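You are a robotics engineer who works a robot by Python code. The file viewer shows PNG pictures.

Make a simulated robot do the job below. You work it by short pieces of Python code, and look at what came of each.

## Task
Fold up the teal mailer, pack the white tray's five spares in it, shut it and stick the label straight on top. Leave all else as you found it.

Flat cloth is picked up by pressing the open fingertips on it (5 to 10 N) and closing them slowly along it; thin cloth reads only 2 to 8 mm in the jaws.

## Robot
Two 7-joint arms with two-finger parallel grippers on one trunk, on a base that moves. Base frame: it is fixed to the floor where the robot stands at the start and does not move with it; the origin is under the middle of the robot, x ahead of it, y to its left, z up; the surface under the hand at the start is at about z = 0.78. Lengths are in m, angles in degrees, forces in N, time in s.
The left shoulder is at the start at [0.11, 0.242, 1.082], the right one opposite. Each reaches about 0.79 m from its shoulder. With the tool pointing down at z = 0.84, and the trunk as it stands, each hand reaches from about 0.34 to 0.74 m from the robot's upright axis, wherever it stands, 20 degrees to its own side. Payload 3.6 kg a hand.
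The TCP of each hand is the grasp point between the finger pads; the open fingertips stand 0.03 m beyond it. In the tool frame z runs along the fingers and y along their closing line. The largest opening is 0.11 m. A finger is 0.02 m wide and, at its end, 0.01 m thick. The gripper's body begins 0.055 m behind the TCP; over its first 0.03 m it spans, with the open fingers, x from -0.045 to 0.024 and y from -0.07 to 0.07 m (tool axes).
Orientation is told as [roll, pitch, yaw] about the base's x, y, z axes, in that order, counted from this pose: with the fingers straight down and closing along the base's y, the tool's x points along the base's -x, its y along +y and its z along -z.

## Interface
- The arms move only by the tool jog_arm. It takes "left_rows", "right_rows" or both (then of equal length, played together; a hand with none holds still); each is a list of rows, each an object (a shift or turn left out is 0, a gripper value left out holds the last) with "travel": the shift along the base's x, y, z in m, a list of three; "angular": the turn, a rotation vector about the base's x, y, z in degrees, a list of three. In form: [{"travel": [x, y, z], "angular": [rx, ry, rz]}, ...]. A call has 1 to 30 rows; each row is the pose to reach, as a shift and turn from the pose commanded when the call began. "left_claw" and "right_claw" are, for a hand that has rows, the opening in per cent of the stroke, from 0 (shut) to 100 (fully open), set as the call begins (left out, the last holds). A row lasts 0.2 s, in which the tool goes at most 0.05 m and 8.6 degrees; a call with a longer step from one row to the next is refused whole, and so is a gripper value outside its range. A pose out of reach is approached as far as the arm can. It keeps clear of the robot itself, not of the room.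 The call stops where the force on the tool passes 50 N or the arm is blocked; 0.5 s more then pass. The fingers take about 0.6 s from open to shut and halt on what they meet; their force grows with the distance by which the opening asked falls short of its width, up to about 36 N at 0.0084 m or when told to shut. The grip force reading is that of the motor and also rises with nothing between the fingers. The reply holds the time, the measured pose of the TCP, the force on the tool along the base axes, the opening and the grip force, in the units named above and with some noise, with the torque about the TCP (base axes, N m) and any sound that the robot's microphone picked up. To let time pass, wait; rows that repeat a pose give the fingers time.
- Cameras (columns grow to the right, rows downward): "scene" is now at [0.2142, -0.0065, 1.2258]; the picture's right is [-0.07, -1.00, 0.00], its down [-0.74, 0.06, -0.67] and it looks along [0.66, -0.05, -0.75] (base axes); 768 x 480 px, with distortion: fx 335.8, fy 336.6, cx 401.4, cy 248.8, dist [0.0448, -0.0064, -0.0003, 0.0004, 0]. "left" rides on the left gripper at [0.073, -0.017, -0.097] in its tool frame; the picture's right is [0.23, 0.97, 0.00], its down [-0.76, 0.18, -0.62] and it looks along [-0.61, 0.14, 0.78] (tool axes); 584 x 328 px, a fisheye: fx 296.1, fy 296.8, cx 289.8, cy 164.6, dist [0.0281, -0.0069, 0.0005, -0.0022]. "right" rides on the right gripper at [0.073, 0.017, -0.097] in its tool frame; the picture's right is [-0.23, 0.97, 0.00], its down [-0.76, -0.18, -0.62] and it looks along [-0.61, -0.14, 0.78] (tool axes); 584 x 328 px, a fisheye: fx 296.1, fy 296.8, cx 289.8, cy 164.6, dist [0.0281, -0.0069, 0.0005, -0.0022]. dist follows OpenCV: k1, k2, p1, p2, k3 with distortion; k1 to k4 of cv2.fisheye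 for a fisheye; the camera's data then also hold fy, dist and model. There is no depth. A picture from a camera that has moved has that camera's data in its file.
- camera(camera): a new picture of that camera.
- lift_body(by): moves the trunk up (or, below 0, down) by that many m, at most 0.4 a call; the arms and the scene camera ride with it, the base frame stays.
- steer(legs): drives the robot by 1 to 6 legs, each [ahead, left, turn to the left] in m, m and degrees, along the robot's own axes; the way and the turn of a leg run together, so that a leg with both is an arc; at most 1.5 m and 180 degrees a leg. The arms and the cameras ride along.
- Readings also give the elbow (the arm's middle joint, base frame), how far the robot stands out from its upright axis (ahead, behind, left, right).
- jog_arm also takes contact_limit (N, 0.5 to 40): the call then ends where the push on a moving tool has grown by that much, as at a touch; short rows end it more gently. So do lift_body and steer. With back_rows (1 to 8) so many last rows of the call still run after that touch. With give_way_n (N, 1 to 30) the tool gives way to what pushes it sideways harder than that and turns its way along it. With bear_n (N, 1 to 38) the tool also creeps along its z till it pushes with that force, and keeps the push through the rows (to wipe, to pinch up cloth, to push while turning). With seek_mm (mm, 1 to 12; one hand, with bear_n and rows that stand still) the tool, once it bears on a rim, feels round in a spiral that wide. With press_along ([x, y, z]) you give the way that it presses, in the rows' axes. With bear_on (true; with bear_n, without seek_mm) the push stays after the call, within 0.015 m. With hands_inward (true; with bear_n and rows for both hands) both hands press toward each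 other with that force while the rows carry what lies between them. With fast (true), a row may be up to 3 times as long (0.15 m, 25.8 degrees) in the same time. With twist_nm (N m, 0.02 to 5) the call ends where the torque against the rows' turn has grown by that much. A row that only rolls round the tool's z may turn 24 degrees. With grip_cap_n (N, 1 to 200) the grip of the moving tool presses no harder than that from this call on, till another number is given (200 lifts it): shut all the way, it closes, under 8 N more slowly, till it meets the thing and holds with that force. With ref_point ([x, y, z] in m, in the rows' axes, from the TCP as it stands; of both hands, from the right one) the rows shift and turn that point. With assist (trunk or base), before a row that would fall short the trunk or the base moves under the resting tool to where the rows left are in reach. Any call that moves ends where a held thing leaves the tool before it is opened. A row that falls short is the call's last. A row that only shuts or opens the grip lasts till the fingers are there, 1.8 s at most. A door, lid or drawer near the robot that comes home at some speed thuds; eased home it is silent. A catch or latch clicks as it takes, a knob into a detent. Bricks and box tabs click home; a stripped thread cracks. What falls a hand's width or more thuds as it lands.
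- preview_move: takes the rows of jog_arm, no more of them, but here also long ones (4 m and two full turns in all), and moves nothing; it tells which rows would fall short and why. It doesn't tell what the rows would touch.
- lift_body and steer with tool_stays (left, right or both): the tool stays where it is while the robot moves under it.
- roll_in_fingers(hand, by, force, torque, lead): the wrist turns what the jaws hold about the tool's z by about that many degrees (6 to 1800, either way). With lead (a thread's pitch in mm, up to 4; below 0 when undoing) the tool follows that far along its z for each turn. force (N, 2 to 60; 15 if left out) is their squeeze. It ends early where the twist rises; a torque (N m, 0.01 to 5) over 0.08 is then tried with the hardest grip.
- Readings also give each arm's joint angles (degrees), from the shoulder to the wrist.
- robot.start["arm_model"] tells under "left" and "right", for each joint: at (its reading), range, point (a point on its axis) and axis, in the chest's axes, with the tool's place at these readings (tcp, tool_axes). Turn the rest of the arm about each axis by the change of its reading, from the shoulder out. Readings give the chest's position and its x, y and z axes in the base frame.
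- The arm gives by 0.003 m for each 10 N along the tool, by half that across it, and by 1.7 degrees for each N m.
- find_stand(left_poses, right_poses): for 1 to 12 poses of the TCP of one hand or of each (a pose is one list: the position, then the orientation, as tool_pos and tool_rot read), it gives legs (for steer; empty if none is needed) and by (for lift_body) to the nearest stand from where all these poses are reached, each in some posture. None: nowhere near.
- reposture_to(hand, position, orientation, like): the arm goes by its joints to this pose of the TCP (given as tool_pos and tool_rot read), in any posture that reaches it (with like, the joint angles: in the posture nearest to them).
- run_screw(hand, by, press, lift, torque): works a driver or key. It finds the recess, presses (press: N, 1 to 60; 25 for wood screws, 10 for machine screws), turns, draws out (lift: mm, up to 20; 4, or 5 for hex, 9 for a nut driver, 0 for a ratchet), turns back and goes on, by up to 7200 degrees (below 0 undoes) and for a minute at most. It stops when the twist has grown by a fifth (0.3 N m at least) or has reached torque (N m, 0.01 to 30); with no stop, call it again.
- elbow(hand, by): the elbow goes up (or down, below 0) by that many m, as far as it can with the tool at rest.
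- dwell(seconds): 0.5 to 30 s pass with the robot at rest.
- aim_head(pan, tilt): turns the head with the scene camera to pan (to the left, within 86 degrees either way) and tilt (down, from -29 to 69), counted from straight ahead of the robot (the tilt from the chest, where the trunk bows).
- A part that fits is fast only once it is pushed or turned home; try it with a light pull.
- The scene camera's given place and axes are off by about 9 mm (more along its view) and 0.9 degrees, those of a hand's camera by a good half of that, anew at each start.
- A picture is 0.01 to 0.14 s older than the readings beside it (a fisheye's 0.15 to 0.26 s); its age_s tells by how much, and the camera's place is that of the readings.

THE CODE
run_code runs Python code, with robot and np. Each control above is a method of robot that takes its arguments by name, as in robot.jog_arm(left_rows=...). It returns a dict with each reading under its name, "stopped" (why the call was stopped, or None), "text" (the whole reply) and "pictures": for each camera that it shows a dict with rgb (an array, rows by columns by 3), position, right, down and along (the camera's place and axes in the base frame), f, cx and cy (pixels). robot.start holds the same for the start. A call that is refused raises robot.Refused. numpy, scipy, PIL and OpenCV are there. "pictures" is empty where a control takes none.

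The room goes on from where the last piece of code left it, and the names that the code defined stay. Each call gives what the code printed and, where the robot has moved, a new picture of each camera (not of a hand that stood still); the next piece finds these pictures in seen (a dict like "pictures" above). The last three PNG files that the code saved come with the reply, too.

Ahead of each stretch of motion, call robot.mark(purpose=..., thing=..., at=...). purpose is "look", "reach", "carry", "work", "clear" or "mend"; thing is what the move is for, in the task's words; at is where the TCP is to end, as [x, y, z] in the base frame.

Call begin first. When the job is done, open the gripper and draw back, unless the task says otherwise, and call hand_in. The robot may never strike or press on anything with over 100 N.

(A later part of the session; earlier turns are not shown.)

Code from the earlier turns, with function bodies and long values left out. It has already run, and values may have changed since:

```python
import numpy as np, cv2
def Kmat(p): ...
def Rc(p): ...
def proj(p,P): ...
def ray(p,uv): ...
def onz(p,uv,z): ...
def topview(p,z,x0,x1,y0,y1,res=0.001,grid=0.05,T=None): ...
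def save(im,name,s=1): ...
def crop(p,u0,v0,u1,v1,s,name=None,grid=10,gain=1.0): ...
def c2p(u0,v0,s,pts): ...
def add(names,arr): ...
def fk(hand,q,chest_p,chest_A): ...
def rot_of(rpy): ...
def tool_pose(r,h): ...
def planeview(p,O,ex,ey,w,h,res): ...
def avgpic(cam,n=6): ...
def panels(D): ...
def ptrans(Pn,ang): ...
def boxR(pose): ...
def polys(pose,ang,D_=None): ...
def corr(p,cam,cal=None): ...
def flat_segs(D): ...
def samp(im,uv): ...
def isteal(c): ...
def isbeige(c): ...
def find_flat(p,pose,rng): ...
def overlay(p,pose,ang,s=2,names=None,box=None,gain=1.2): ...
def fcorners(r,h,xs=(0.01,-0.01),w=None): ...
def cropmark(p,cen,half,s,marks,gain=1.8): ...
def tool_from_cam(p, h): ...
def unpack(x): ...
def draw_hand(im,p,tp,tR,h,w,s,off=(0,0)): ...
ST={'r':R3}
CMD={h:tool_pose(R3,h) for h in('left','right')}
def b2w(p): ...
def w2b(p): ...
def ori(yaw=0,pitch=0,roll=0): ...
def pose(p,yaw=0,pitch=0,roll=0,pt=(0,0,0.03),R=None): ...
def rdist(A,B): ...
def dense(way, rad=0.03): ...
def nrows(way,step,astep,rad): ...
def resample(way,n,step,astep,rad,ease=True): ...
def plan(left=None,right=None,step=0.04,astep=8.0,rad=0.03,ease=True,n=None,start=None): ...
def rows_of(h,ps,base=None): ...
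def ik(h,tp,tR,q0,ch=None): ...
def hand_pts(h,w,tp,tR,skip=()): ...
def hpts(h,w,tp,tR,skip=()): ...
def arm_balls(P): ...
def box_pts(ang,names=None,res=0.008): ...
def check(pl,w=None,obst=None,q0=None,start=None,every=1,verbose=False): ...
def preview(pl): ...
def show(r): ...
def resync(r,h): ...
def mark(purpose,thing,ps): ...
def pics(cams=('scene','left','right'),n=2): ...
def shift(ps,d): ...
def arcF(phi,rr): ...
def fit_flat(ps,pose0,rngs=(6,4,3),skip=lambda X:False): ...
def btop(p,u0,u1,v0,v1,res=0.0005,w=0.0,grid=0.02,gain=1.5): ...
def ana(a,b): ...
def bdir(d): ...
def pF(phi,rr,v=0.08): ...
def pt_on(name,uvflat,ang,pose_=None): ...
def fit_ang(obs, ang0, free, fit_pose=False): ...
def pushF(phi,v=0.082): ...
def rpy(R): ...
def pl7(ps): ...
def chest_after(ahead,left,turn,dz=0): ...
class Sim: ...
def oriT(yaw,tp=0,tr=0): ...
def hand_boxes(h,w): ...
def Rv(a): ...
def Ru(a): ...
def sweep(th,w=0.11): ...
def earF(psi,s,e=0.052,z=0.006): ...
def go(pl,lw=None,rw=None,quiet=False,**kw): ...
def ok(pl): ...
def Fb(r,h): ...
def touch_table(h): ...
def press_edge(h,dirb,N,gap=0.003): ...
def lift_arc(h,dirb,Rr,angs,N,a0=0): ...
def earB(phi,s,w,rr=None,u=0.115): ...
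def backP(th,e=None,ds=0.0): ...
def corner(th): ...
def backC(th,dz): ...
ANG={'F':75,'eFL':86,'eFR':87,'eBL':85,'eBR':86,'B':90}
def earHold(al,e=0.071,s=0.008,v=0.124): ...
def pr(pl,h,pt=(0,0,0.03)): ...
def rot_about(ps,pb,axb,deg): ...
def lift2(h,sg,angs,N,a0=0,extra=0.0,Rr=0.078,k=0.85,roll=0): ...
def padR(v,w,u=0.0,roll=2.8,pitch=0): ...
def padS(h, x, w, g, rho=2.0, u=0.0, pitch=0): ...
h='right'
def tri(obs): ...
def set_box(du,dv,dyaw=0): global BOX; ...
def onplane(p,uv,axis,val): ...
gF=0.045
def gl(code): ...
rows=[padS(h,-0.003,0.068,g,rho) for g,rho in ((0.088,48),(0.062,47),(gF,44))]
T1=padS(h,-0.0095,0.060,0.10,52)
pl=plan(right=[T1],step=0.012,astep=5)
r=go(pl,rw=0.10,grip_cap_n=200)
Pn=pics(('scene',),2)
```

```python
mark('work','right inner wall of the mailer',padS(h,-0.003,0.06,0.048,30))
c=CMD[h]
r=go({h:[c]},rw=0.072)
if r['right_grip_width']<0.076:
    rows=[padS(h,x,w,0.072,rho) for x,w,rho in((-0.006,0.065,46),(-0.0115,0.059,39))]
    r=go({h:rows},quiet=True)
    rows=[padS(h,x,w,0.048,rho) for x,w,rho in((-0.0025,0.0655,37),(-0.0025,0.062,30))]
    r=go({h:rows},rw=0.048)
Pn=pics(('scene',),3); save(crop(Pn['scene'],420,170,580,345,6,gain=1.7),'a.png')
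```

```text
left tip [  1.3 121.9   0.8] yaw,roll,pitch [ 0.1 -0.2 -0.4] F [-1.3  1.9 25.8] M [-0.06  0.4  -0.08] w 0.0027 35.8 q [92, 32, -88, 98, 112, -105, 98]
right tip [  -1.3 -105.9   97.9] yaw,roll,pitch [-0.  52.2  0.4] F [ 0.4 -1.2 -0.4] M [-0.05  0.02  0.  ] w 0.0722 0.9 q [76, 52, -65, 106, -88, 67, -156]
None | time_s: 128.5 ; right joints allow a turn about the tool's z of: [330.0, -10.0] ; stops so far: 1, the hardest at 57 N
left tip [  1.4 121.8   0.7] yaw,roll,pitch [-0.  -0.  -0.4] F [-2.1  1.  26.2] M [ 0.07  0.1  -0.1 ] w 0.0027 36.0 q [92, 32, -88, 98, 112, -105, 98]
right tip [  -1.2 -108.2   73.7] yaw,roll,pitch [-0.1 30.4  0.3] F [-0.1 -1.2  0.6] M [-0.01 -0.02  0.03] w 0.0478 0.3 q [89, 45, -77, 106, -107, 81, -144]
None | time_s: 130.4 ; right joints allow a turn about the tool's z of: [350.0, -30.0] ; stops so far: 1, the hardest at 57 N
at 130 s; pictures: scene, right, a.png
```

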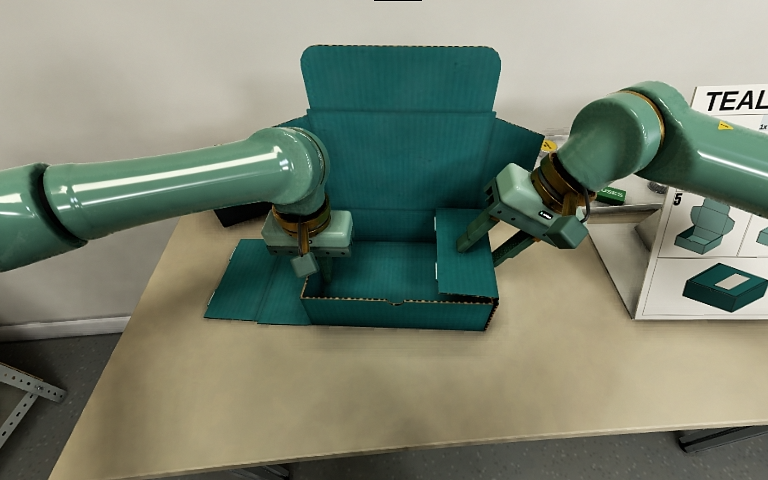

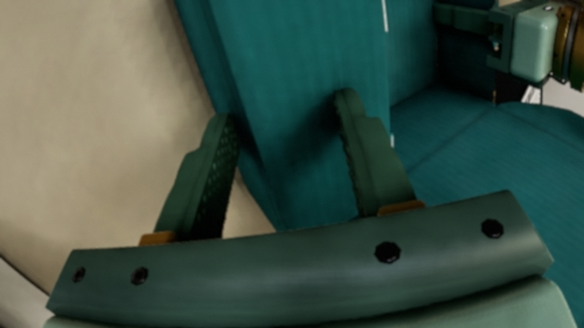

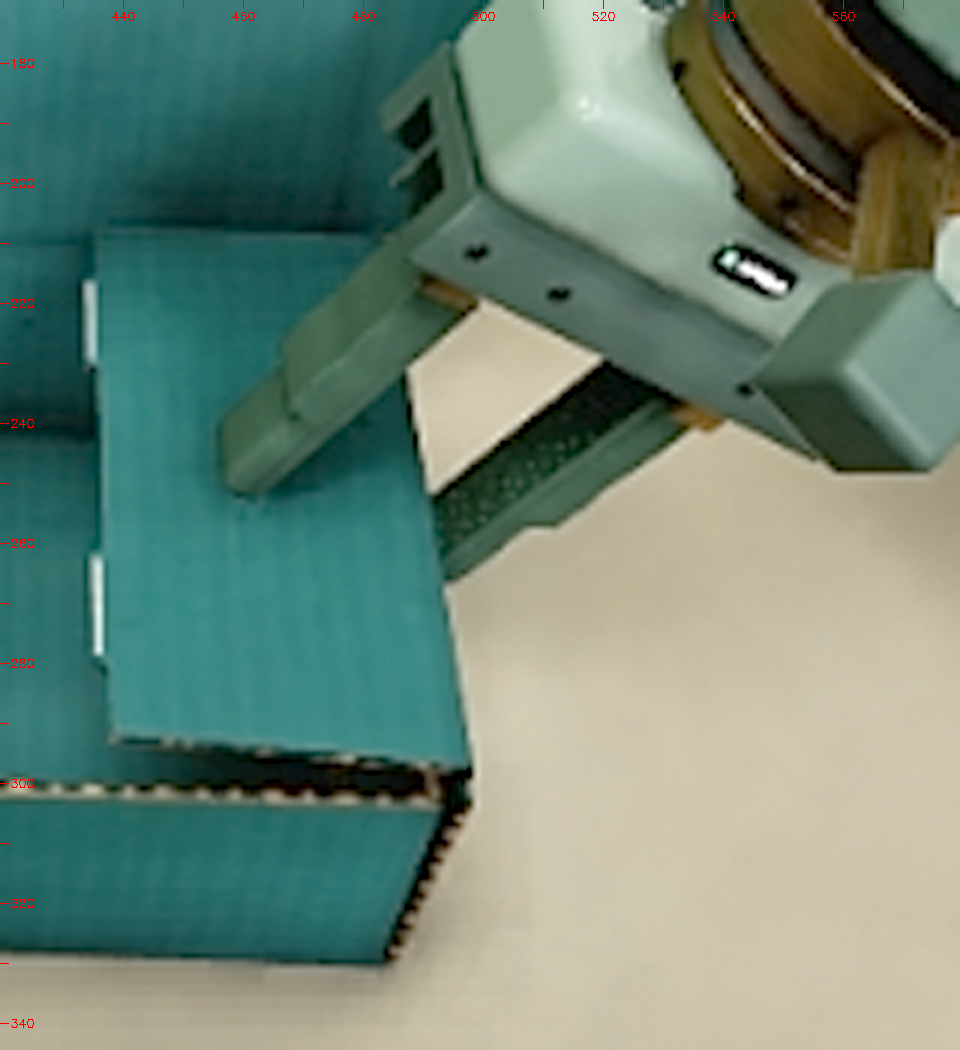

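```python
rows=[padS(h,x,w,0.048,rho) for x,w,rho in((-0.0025,0.057,23),(-0.0025,0.050,16),(-0.003,0.042,9),(-0.006,0.033,3),(-0.013,0.025,0),(-0.0200,0.018,0))]
pl={h:rows}; print(ok(pl)); q=check(pl,obst=box_pts(ANG,['F','B','lid','T','wR']))
mark('work','right inner wall of the mailer',rows[-1])
r=go(pl,contact_limit=14)
Pn=pics(('scene','right','left'),3); save(crop(Pn['scene'],420,170,580,345,6,gain=1.7),'a.png')
```

```text
True
6 rows {'l_ik': (-0.0, 5), 'r_ik': (-0.0, 5), 'board': (0.092, 0), 'r_obst': (0.028, 5), 'r_fing': (0.072, 0), 'r_low': (0.106, 5), 'hands': (0.118, 3)} {'right': [101, 30, -97, 99, -125, 99, -138]}
left tip [  1.4 121.8   0.7] yaw,roll,pitch [-0.  -0.  -0.4] F [-1.1  0.2 25.5] M [ 0.07  0.02 -0.06] w 0.0027 36.0 q [92, 32, -88, 98, 112, -105, 98]
right tip [   0.3 -120.1   19.4] yaw,roll,pitch [-0.1  0.6  0.1] F [-0.4  4.2  4.7] M [ 0.22  0.01 -0.02] w 0.0483 1.6 q [101, 30, -97, 99, -124, 98, -138]
None | time_s: 133.2 ; right joints allow a turn about the tool's z of: [330.0, -40.0] ; stops so far: 1, the hardest at 57 N
at 133 s; pictures: scene, right, a.png
```

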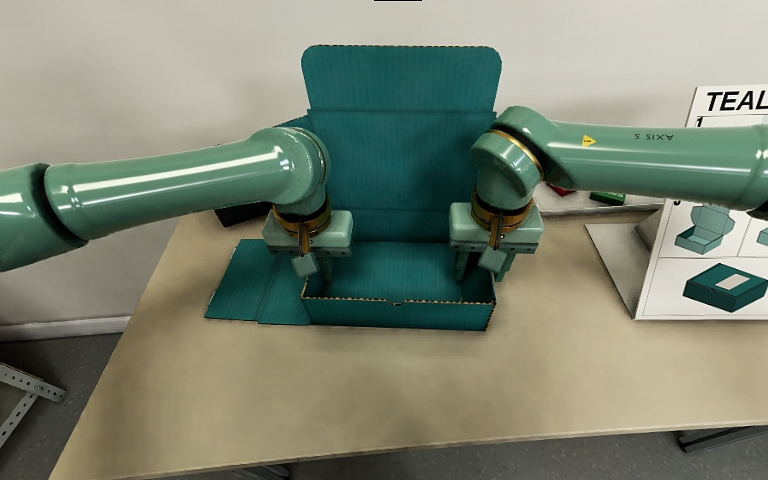

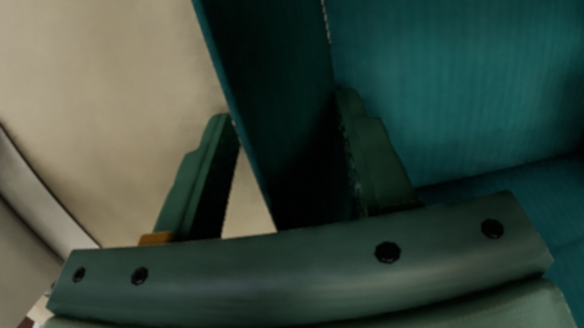

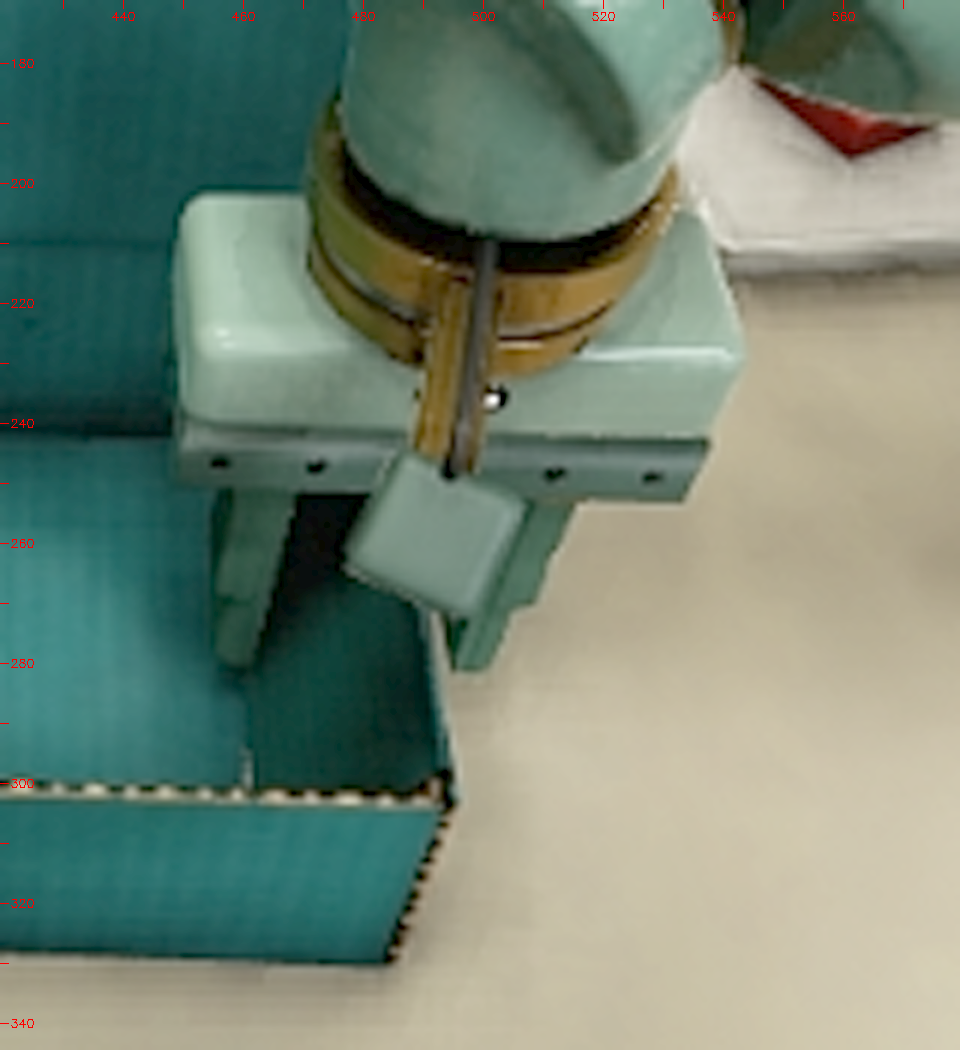

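```python
c=shift(CMD[h],(0,-0.0007,-0.001))
mark('work','right inner wall of the mailer',c)
r=go({h:[c]},rw=0.0)
Pn=pics(('scene','right','left'),3); save(crop(Pn['scene'],420,200,560,345,7,gain=1.9),'a.png'); save(crop(Pn['right'],150,0,450,260,4,gain=2.4),'b.png')
```

```text
left tip [  1.3 121.5   0.8] yaw,roll,pitch [ 0.1 -0.4 -0.4] F [-1.5 -1.5 25.3] M [-0.11  0.02 -0.06] w 0.0027 36.0 q [92, 32, -88, 98, 112, -104, 98]
right tip [   0.  -122.4   15.2] yaw,roll,pitch [-0.2 -0.5  0.1] F [-1.2 -0.9 -0.3] M [-0.33  0.01 -0.04] w 0.0084 35.5 q [101, 30, -97, 99, -125, 98, -138]
None | time_s: 134.4 ; right joints allow a turn about the tool's z of: [330.0, -40.0] ; stops so far: 1, the hardest at 57 N
at 134 s; pictures: scene, right, a.png, b.png
```

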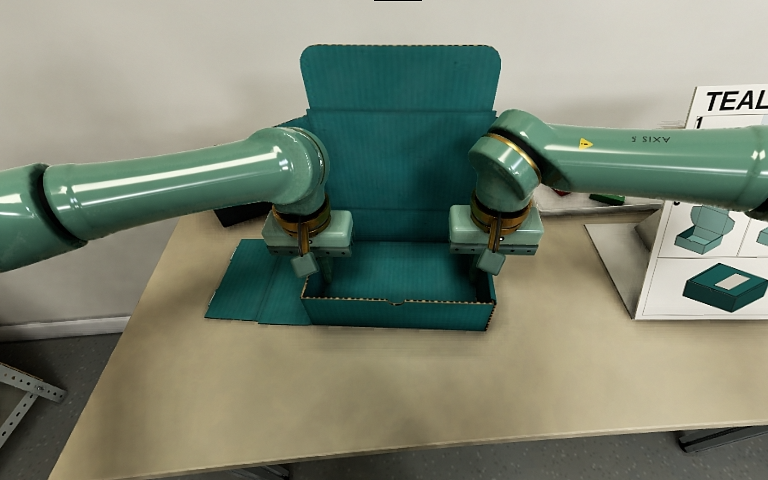

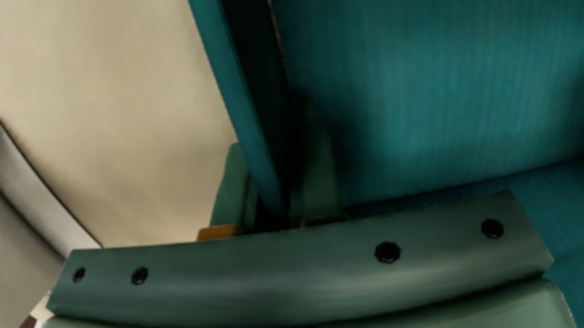

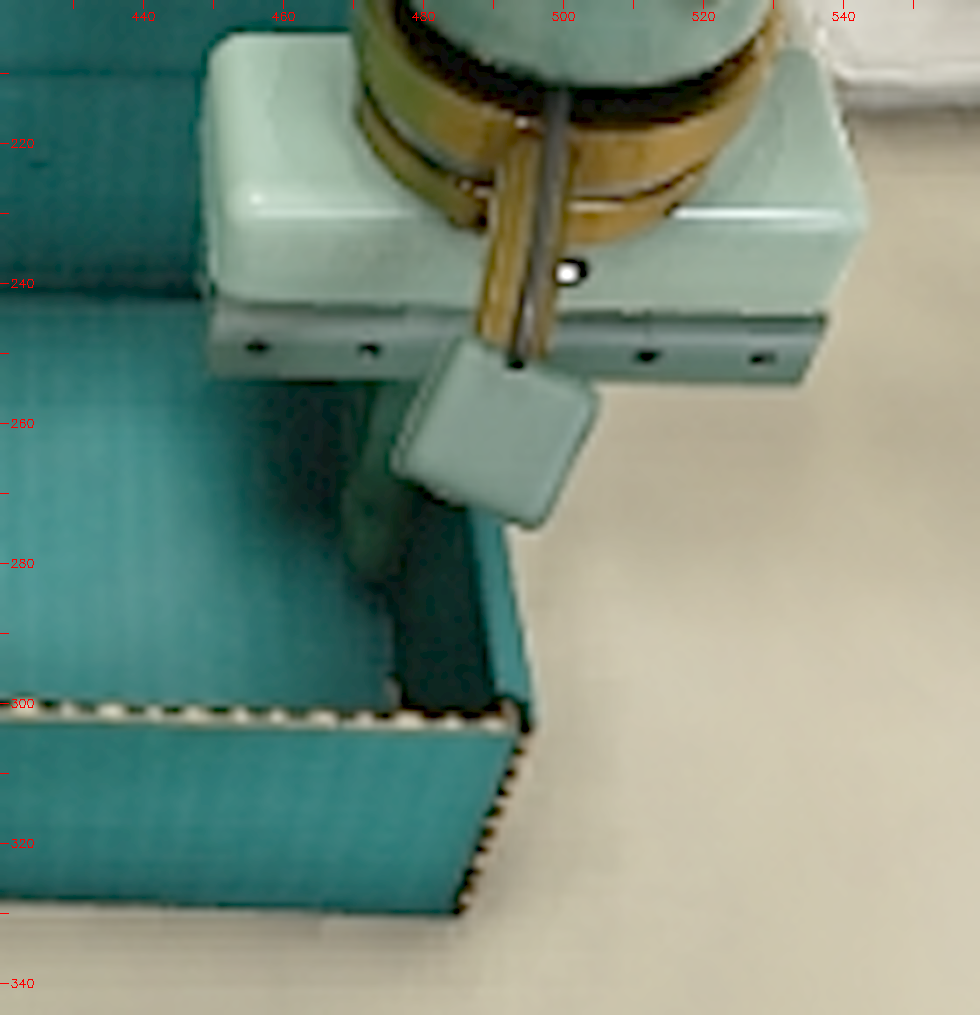

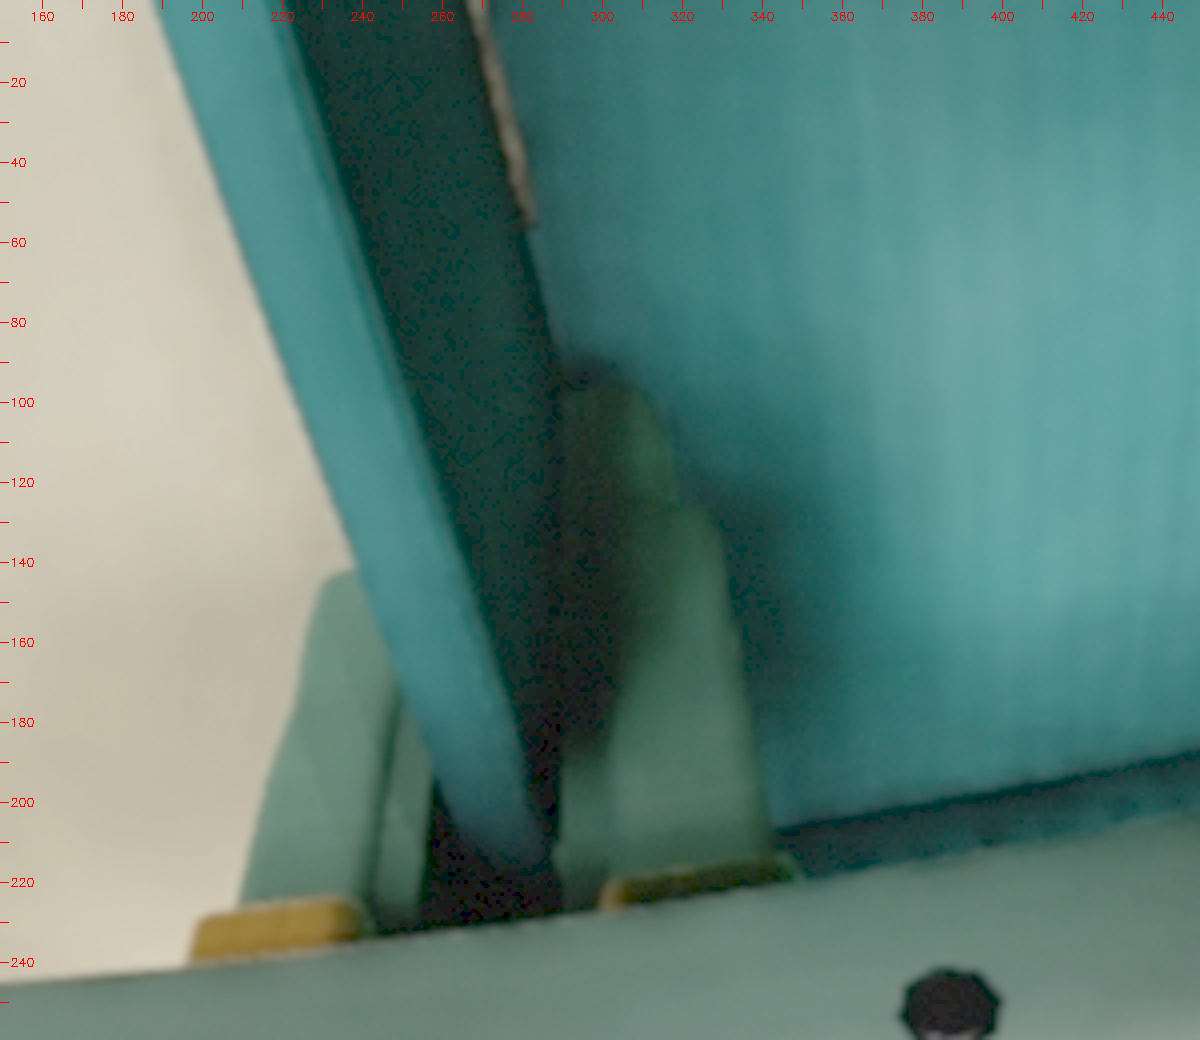

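```python
print(r['text']); print([k for k in r.keys()])
Pn=pics(('scene','right','left'),6)
save(crop(Pn['scene'],465,270,510,340,16,gain=2.0),'a.png'); save(crop(Pn['right'],230,0,330,110,9,gain=2.6),'b.png')
Sx=Pn['scene']
print('strip front', [onplane(Sx,uv,0,-0.079).round(4) for uv in ((490.3,299),(494.5,299.5),(495.5,303.5))])
```

```text
time_s: 134.4
left_tool_pos: [0.4804, 0.047, 0.8135]
left_tool_rot: [-0.4, -0.4, 15.1]
left_force: [-1.1, -1.8, 25.3]
left_still pressing with: 25
left_moment: [-0.11, -0.01, -0.06]
left_grip_width: 0.0027
left_grasp_force: 36.0
left_joint angles: [91.8, 32.1, -88.0, 98.4, 111.5, -104.5, 97.7]
left_elbow: [0.2718, 0.2492, 1.0257]
right_tool_pos: [0.5427, -0.1888, 0.8279]
right_tool_rot: [-0.5, 0.1, 14.8]
right_force: [-0.9, -1.2, -0.3]
right_moment: [-0.32, -0.08, -0.04]
right_grip_width: 0.0084
right_grasp_force: 35.5
right_joint angles: [101.0, 29.5, -97.4, 99.4, -124.6, 98.5, -137.7]
right_elbow: [0.4989, -0.4697, 1.0644]
right joints allow a turn about the tool's z of: [330.0, -40.0]
trunk travel left (down, up): [-0.202, 0.561]
robot x, y, heading: [0.0186, -0.2287, 16.6]
stands out: [0.577, 0.29, 0.445, 0.435]
chest position: [0.101, -0.2032, 1.0894]
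chest axes: [[0.9282, 0.2774, -0.2481], [-0.2862, 0.9582, 0.0005], [0.2379, 0.0705, 0.9687]]
head pan, tilt: [0.1, 50.0]
stops so far: 1, the hardest at 57 N
['stopped', 'text', 'time_s', 'left_tool_pos', 'left_tool_rot', 'left_force', 'left_still pressing with', 'left_moment', 'left_grip_width', 'left_grasp_force', 'left_joint angles', 'left_elbow', 'right_tool_pos', 'right_tool_rot', 'right_force', 'right_moment', 'right_grip_width', 'right_grasp_force', 'right_joint angles', 'right_elbow', "right joints allow a turn about the tool's z of", 'trunk travel left (down, up)', 'robot x, y, heading', 'stands out', 'chest position', 'chest axes', 'head pan, tilt', 'stops so far', 'pictures', 'short']
strip front [array([-0.079 , -0.1177,  0.08  ]), array([-0.079 , -0.1231,  0.0792]), array([-0.079 , -0.1262,  0.0697])]
at 134 s; pictures: a.png, b.png
```

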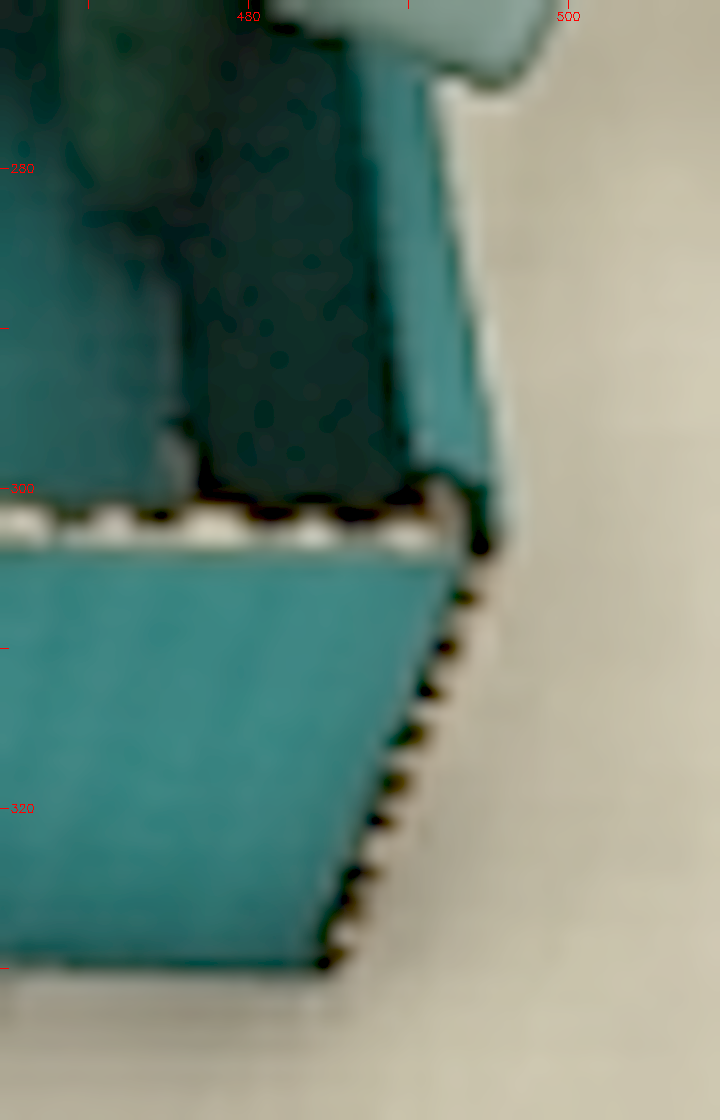

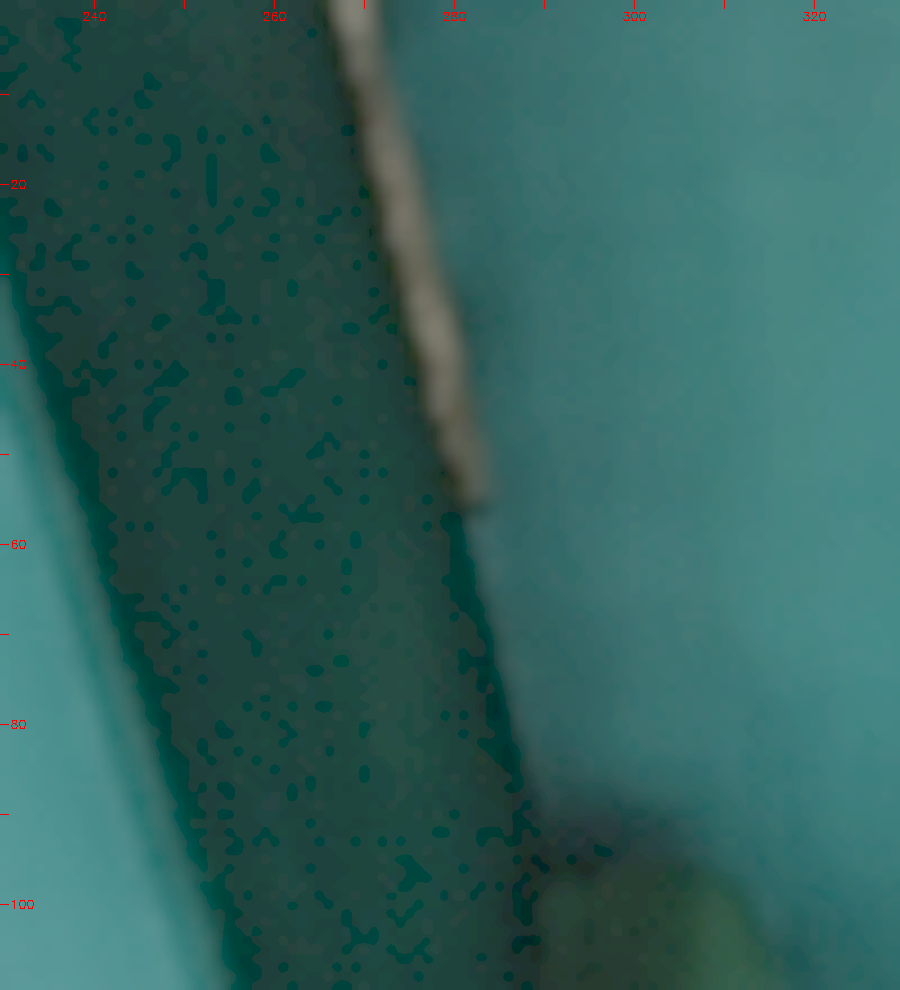

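```python
c=CMD[h]
mark('work','right inner wall of the mailer',shift(c,(0,0,-0.014)))
r=go({h:[shift(c,(0,-0.0005,-z)) for z in (0.002,0.005,0.008,0.010,0.011,0.011)]},rw=0.0,grip_cap_n=14,bear_n=38)
print(r['text'])
```

```text
left tip [  1.3 121.8   0.8] yaw,roll,pitch [ 0.2 -0.1 -0.4] F [ 5.8 -2.9 24.6] M [ 0.06  0.   -0.05] w 0.0027 36.1 q [92, 32, -88, 98, 112, -105, 98]
right tip [  -0.2 -122.8   -1. ] yaw,roll,pitch [-0.4 -0.  -0.2] F [-0.9 -4.3 35.8] M [-0.49  0.31  0.05] w 0.009 13.2 q [99, 29, -98, 98, -125, 96, -137]
None | time_s: 135.8 ; right joints allow a turn about the tool's z of: [330.0, -40.0] ; stops so far: 1, the hardest at 57 N
time_s: 135.8
left_tool_pos: [0.4804, 0.0471, 0.8135]
left_tool_rot: [-0.1, -0.4, 15.2]
left_force: [6.4, -1.3, 24.6]
left_still pressing with: 25
left_moment: [0.06, 0.02, -0.05]
left_grip_width: 0.0027
left_grasp_force: 36.1
left_joint angles: [91.8, 31.8, -88.2, 97.7, 111.5, -104.6, 97.5]
left_elbow: [0.2736, 0.2465, 1.0247]
right_tool_pos: [0.5425, -0.1895, 0.8117]
right_tool_rot: [0.0, -0.2, 14.6]
right_force: [0.3, -4.4, 35.8]
right_moment: [-0.55, 0.17, 0.05]
right_grip_width: 0.009
right_grasp_force: 13.2
right_joint angles: [99.0, 29.3, -97.9, 98.3, -125.4, 96.3, -137.4]
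right_elbow: [0.4992, -0.4706, 1.0515]
right joints allow a turn about the tool's z of: [330.0, -40.0]
trunk travel left (down, up): [-0.202, 0.561]
robot x, y, heading: [0.0186, -0.2287, 16.6]
stands out: [0.577, 0.29, 0.444, 0.435]
chest position: [0.0993, -0.2039, 1.089]
chest axes: [[0.9288, 0.2775, -0.2457], [-0.2861, 0.9582, 0.0004], [0.2356, 0.0699, 0.9693]]
head pan, tilt: [0.1, 50.0]
stops so far: 1, the hardest at 57 N
at 136 s; pictures: scene, right
```

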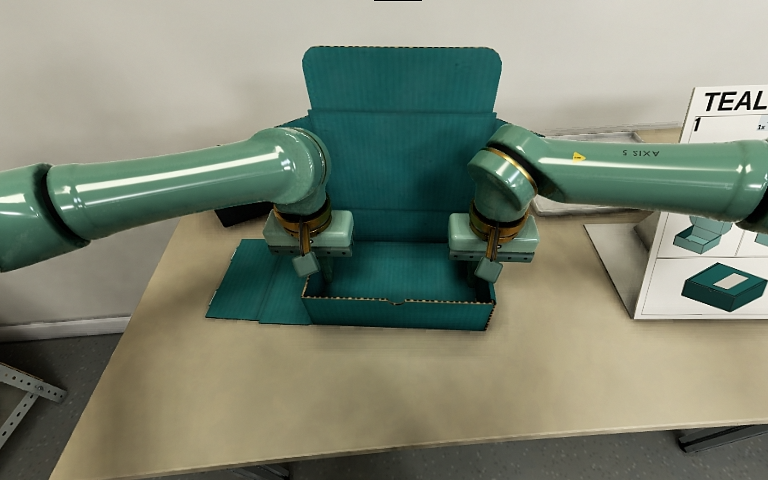

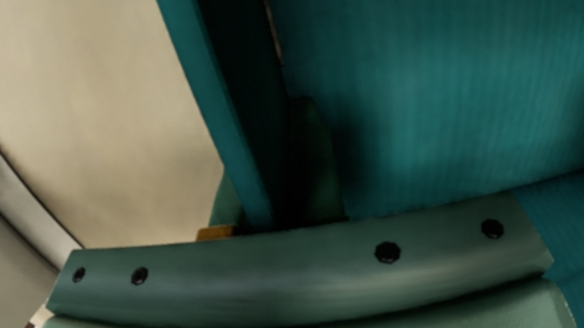

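```python
Pn=pics(('scene','right','left'),8)
save(crop(Pn['scene'],465,270,510,340,14,gain=2.0),'a.png'); save(crop(Pn['right'],140,0,340,240,5,gain=2.6),'b.png')
save(crop(Pn['left'],0,0,584,328,2,gain=2.0),'c.png')
Sx=Pn['scene']
```

```text
at 136 s; pictures: a.png, b.png, c.png
```

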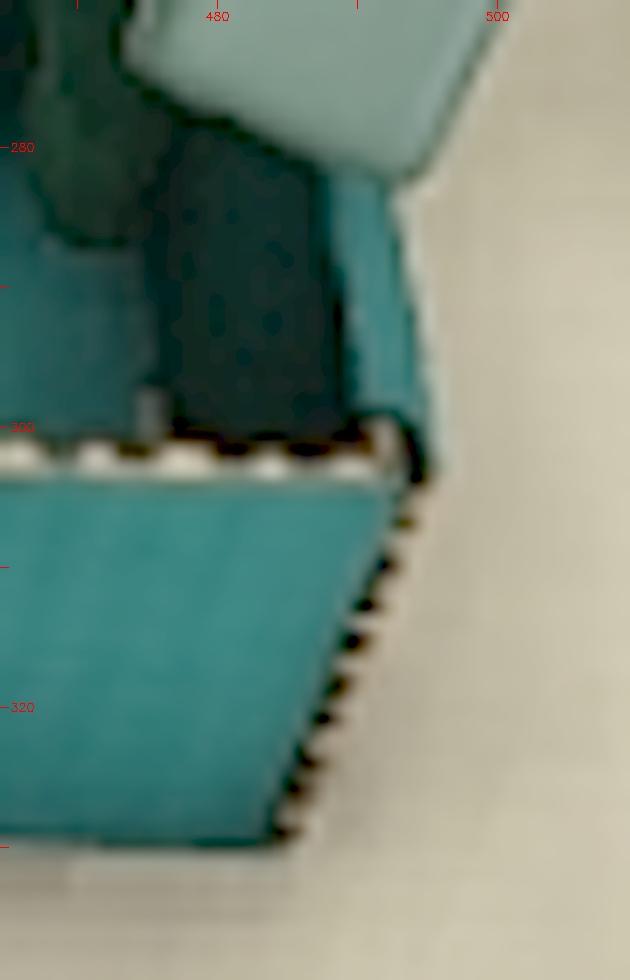

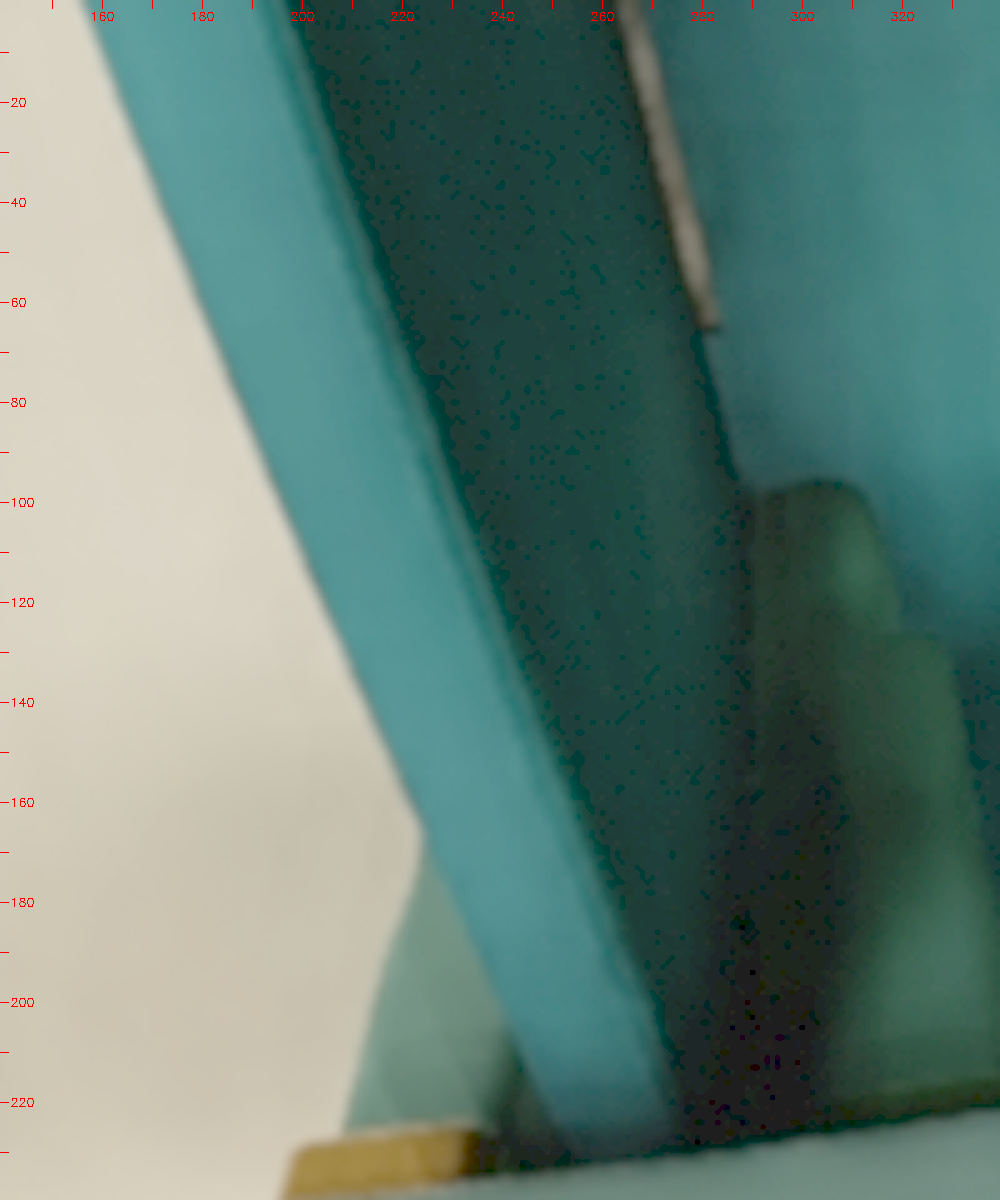

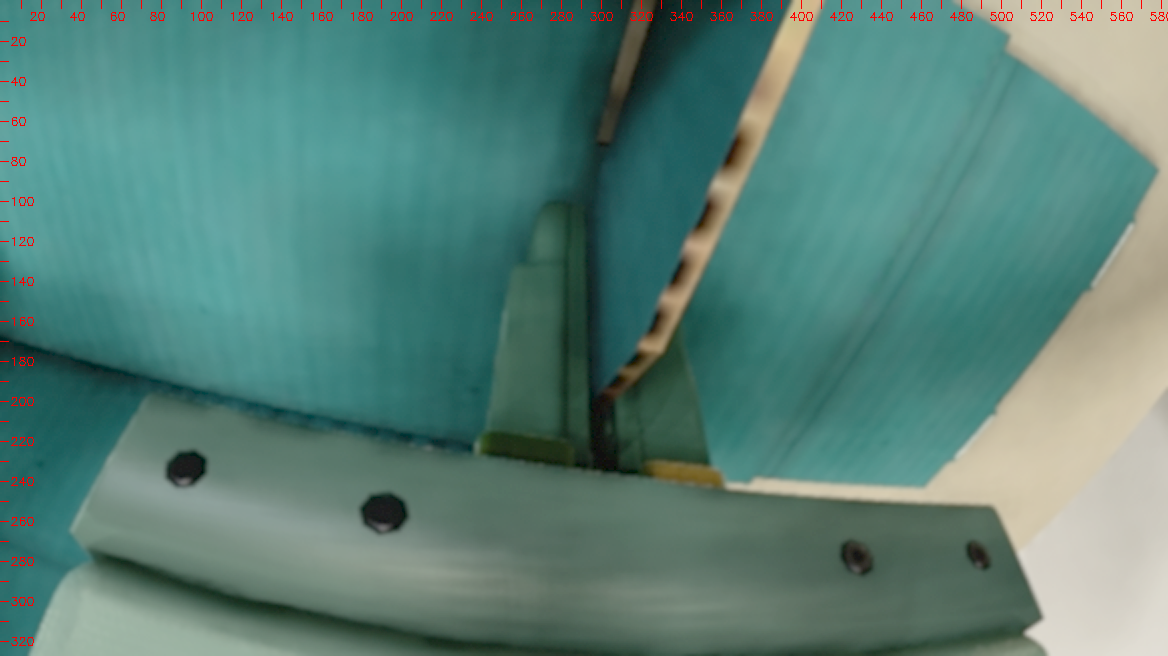

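```python
for b in hand_boxes('right',0.009): print(b[3],np.round(b[0],3),np.round(b[1],3))
c=CMD[h]; print(w2b(c[0]+c[1]@[0,0,.03]))
rows=[rot_about(c,(-0.009,0,0.0),(0,1,0),-a) for a in (4,10,15,18,20,21)]
pl={h:rows}; print(ok(pl)); pr(pl,h)
ANG.update({'oR':90,'sR':90,'iR':90})
q=check(pl,w={h:0.009},obst=box_pts(ANG,['F','B','lid','T','wR','sR']),verbose=True)
tp,tR=rows[-1]
for sk in (('body','wrist','tip','finger'),):
    Q=w2b(hpts(h,0.009,tp,tR,sk)); print(Q.min(0),Q.max(0))
```

```text
tip [0.    0.01  0.017] [0.01  0.005 0.012]
finger [ 0.     0.012 -0.035] [0.01  0.008 0.04 ]
tip [ 0.    -0.01   0.017] [0.01  0.005 0.012]
finger [ 0.    -0.012 -0.035] [0.01  0.008 0.04 ]
body [ 0.    0.   -0.08] [0.025 0.059 0.025]
body [-0.033  0.    -0.08 ] [0.013 0.025 0.024]
wrist [ 0.     0.    -0.122] [0.043 0.043 0.014]
cam [ 0.08   0.019 -0.106] [0.016 0.016 0.015]
cam [ 0.062  0.017 -0.122] [0.023 0.01  0.013]
[-0.00014256 -0.12211171 -0.01170047]
True
[   0.7 -122.1  -11.1] [ 0.  0. -4.]
[   1.8 -122.1  -10. ] [  0.   0. -10.]
[   2.6 -122.1   -9. ] [  0.   0. -15.]
[   3.  -122.1   -8.4] [  0.   0. -18.]
[   3.3 -122.1   -8. ] [  0.   0. -20.]
[   3.5 -122.1   -7.7] [  0.   0. -21.]
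0 {'l_ik': -0.0, 'r_ik': -0.0, 'board': 0.096, 'r_obst': 0.002, 'r_fing': 0.003, 'r_low': 0.075, 'hands': 0.128}
1 {'l_ik': -0.0, 'r_ik': -0.0, 'board': 0.103, 'r_obst': 0.002, 'r_fing': 0.003, 'r_low': 0.072, 'hands': 0.128}
2 {'l_ik': -0.0, 'r_ik': -0.0, 'board': 0.108, 'r_obst': 0.002, 'r_fing': 0.003, 'r_low': 0.069, 'hands': 0.128}
3 {'l_ik': -0.0, 'r_ik': -0.0, 'board': 0.111, 'r_obst': 0.002, 'r_fing': 0.002, 'r_low': 0.067, 'hands': 0.128}
4 {'l_ik': -0.0, 'r_ik': -0.0, 'board': 0.113, 'r_obst': 0.003, 'r_fing': 0.004, 'r_low': 0.066, 'hands': 0.128}
5 {'l_ik': -0.0, 'r_ik': -0.0, 'board': 0.113, 'r_obst': 0.002, 'r_fing': 0.004, 'r_low': 0.065, 'hands': 0.128}
6 rows {'l_ik': (-0.0, 5), 'r_ik': (-0.0, 5), 'board': (0.096, 0), 'r_obst': (0.002, 0), 'r_fing': (0.002, 3), 'r_low': (0.065, 5), 'hands': (0.128, 5)} {'right': [98, 33, -103, 114, -150, 91, -117]}
[-0.14425454 -0.12393589  0.06816311] [-0.08405252 -0.08288278  0.13195695]
at 136 s; pictures: scene
```

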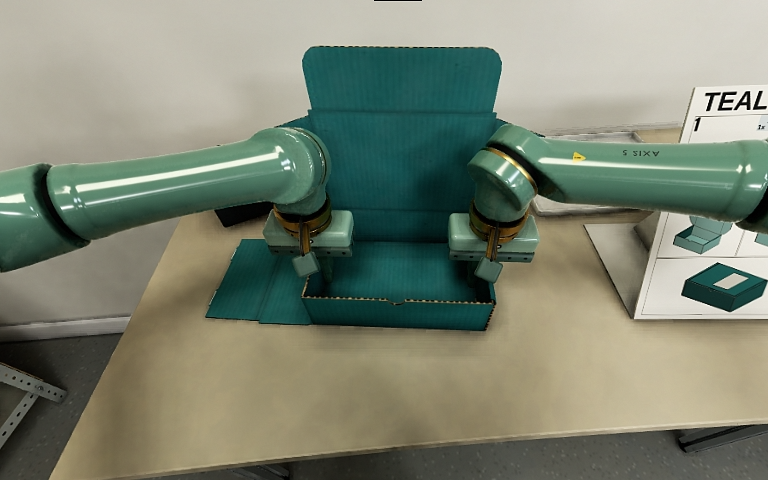

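```python
c=CMD[h]
rows=[rot_about(c,(-0.009,0,-0.0107),(0,1,0),-a) for a in (3,8,13,16,18,19.5,20.5,20.5)]
rows=[shift(p_,(0,0,0.002)) for p_ in rows]
mark('work','top of the right inner wall',shift(rows[-1],(0,0,0.009)))
r=go({h:rows},rw=0.0,grip_cap_n=6,bear_n=30,press_along=[0,0,-1])
print([l for l in r['text'].split('\n') if not l.startswith(('left_','right_'))])
```

```text
left tip [  1.3 121.8   0.8] yaw,roll,pitch [ 0.3 -0.1 -0.4] F [ 2.1 -2.5 25.2] M [ 0.06  0.09 -0.03] w 0.0027 36.0 q [92, 32, -88, 98, 112, -105, 98]
right tip [   0.4 -121.8    3. ] yaw,roll,pitch [ -0.5   0.1 -18. ] F [ 8.6 -4.3 29.8] M [-0.23  1.62 -0.1 ] w 0.0095 7.6 q [100, 33, -102, 114, -145, 93, -119]
None | time_s: 137.7 ; right joints allow a turn about the tool's z of: [300.0, -90.0] ; stops so far: 1, the hardest at 57 N
['time_s: 137.7', "right joints allow a turn about the tool's z of: [300.0, -90.0]", 'trunk travel left (down, up): [-0.202, 0.561]', 'robot x, y, heading: [0.0187, -0.2287, 16.6]', 'stands out: [0.577, 0.29, 0.444, 0.453]', 'chest position: [0.1006, -0.2018, 1.0883]', 'chest axes: [[0.9284, 0.2776, -0.2472], [-0.2863, 0.9581, 0.0005], [0.237, 0.0703, 0.969]]', 'head pan, tilt: [0.1, 50.0]', 'stops so far: 1, the hardest at 57 N']
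at 138 s; pictures: scene, right
```

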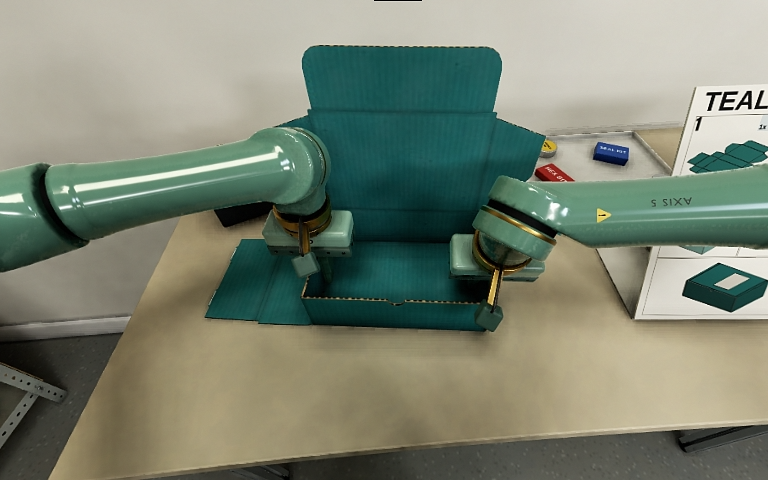

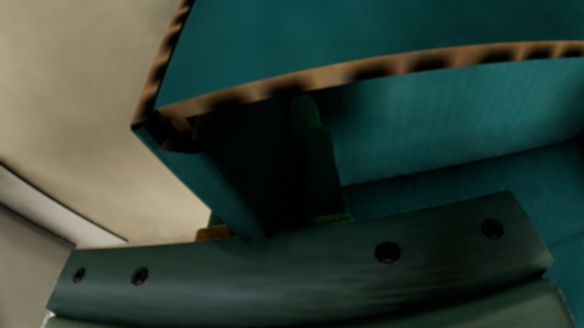

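```python
Pn=pics(('scene','right','left'),8)
save(crop(Pn['right'],110,50,370,250,6,gain=2.6),'b.png')
print(r['text'])
print(robot.start['text'][:3000])
```

```text
time_s: 137.7
left_tool_pos: [0.4804, 0.0471, 0.8135]
left_tool_rot: [-0.1, -0.4, 15.3]
left_force: [2.7, -1.9, 25.2]
left_still pressing with: 25
left_moment: [0.04, 0.1, -0.03]
left_grip_width: 0.0027
left_grasp_force: 36.0
left_joint angles: [91.9, 31.9, -88.2, 98.1, 111.6, -104.7, 97.8]
left_elbow: [0.2731, 0.2459, 1.0209]
right_tool_pos: [0.534, -0.1909, 0.8142]
right_tool_rot: [0.3, -18.0, 14.5]
right_force: [9.4, -1.9, 29.8]
right_moment: [-0.64, 1.51, -0.1]
right_grip_width: 0.0095
right_grasp_force: 7.6
right_joint angles: [99.7, 32.9, -101.6, 114.2, -145.4, 92.6, -119.1]
right_elbow: [0.4957, -0.4874, 1.0559]
right joints allow a turn about the tool's z of: [300.0, -90.0]
trunk travel left (down, up): [-0.202, 0.561]
robot x, y, heading: [0.0187, -0.2287, 16.6]
stands out: [0.577, 0.29, 0.444, 0.453]
chest position: [0.1006, -0.2018, 1.0883]
chest axes: [[0.9284, 0.2776, -0.2472], [-0.2863, 0.9581, 0.0005], [0.237, 0.0703, 0.969]]
head pan, tilt: [0.1, 50.0]
stops so far: 1, the hardest at 57 N
time_s: 0.0
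left_tool_pos: [0.504, 0.1557, 0.9152]
left_tool_rot: [0.1, 0.0, 0.1]
left_force: [-0.6, 0.3, 0.3]
left_moment: [0.03, 0.01, 0.0]
left_grip_width: 0.1099
left_grasp_force: 0.1
left_joint angles: [101.8, 38.2, -82.1, 107.1, 130.0, -119.0, 109.1]
left_elbow: [0.3722, 0.4115, 1.0729]
right_tool_pos: [0.4444, -0.21, 0.9521]
right_tool_rot: [0.1, 0.0, 0.0]
right_force: [-0.2, -1.0, -0.1]
right_moment: [0.01, 0.0, 0.0]
right_grip_width: 0.11
right_grasp_force: 0.2
right_joint angles: [110.5, 52.2, -84.9, 122.4, -121.8, 118.7, -149.3]
right_elbow: [0.3215, -0.4738, 1.1048]
trunk travel left (down, up): [-0.2, 0.563]
robot x, y, heading: [-0.001, 0.0026, -0.0]
stands out: [0.559, 0.27, 0.477, 0.535]
chest position: [0.0925, 0.0004, 1.0873]
chest axes: [[0.9677, 0.0, -0.2519], [0.0, 1.0, 0.0], [0.2519, 0.0, 0.9677]]
head pan, tilt: [-4.2, 48.2]
at 138 s; pictures: b.png
```

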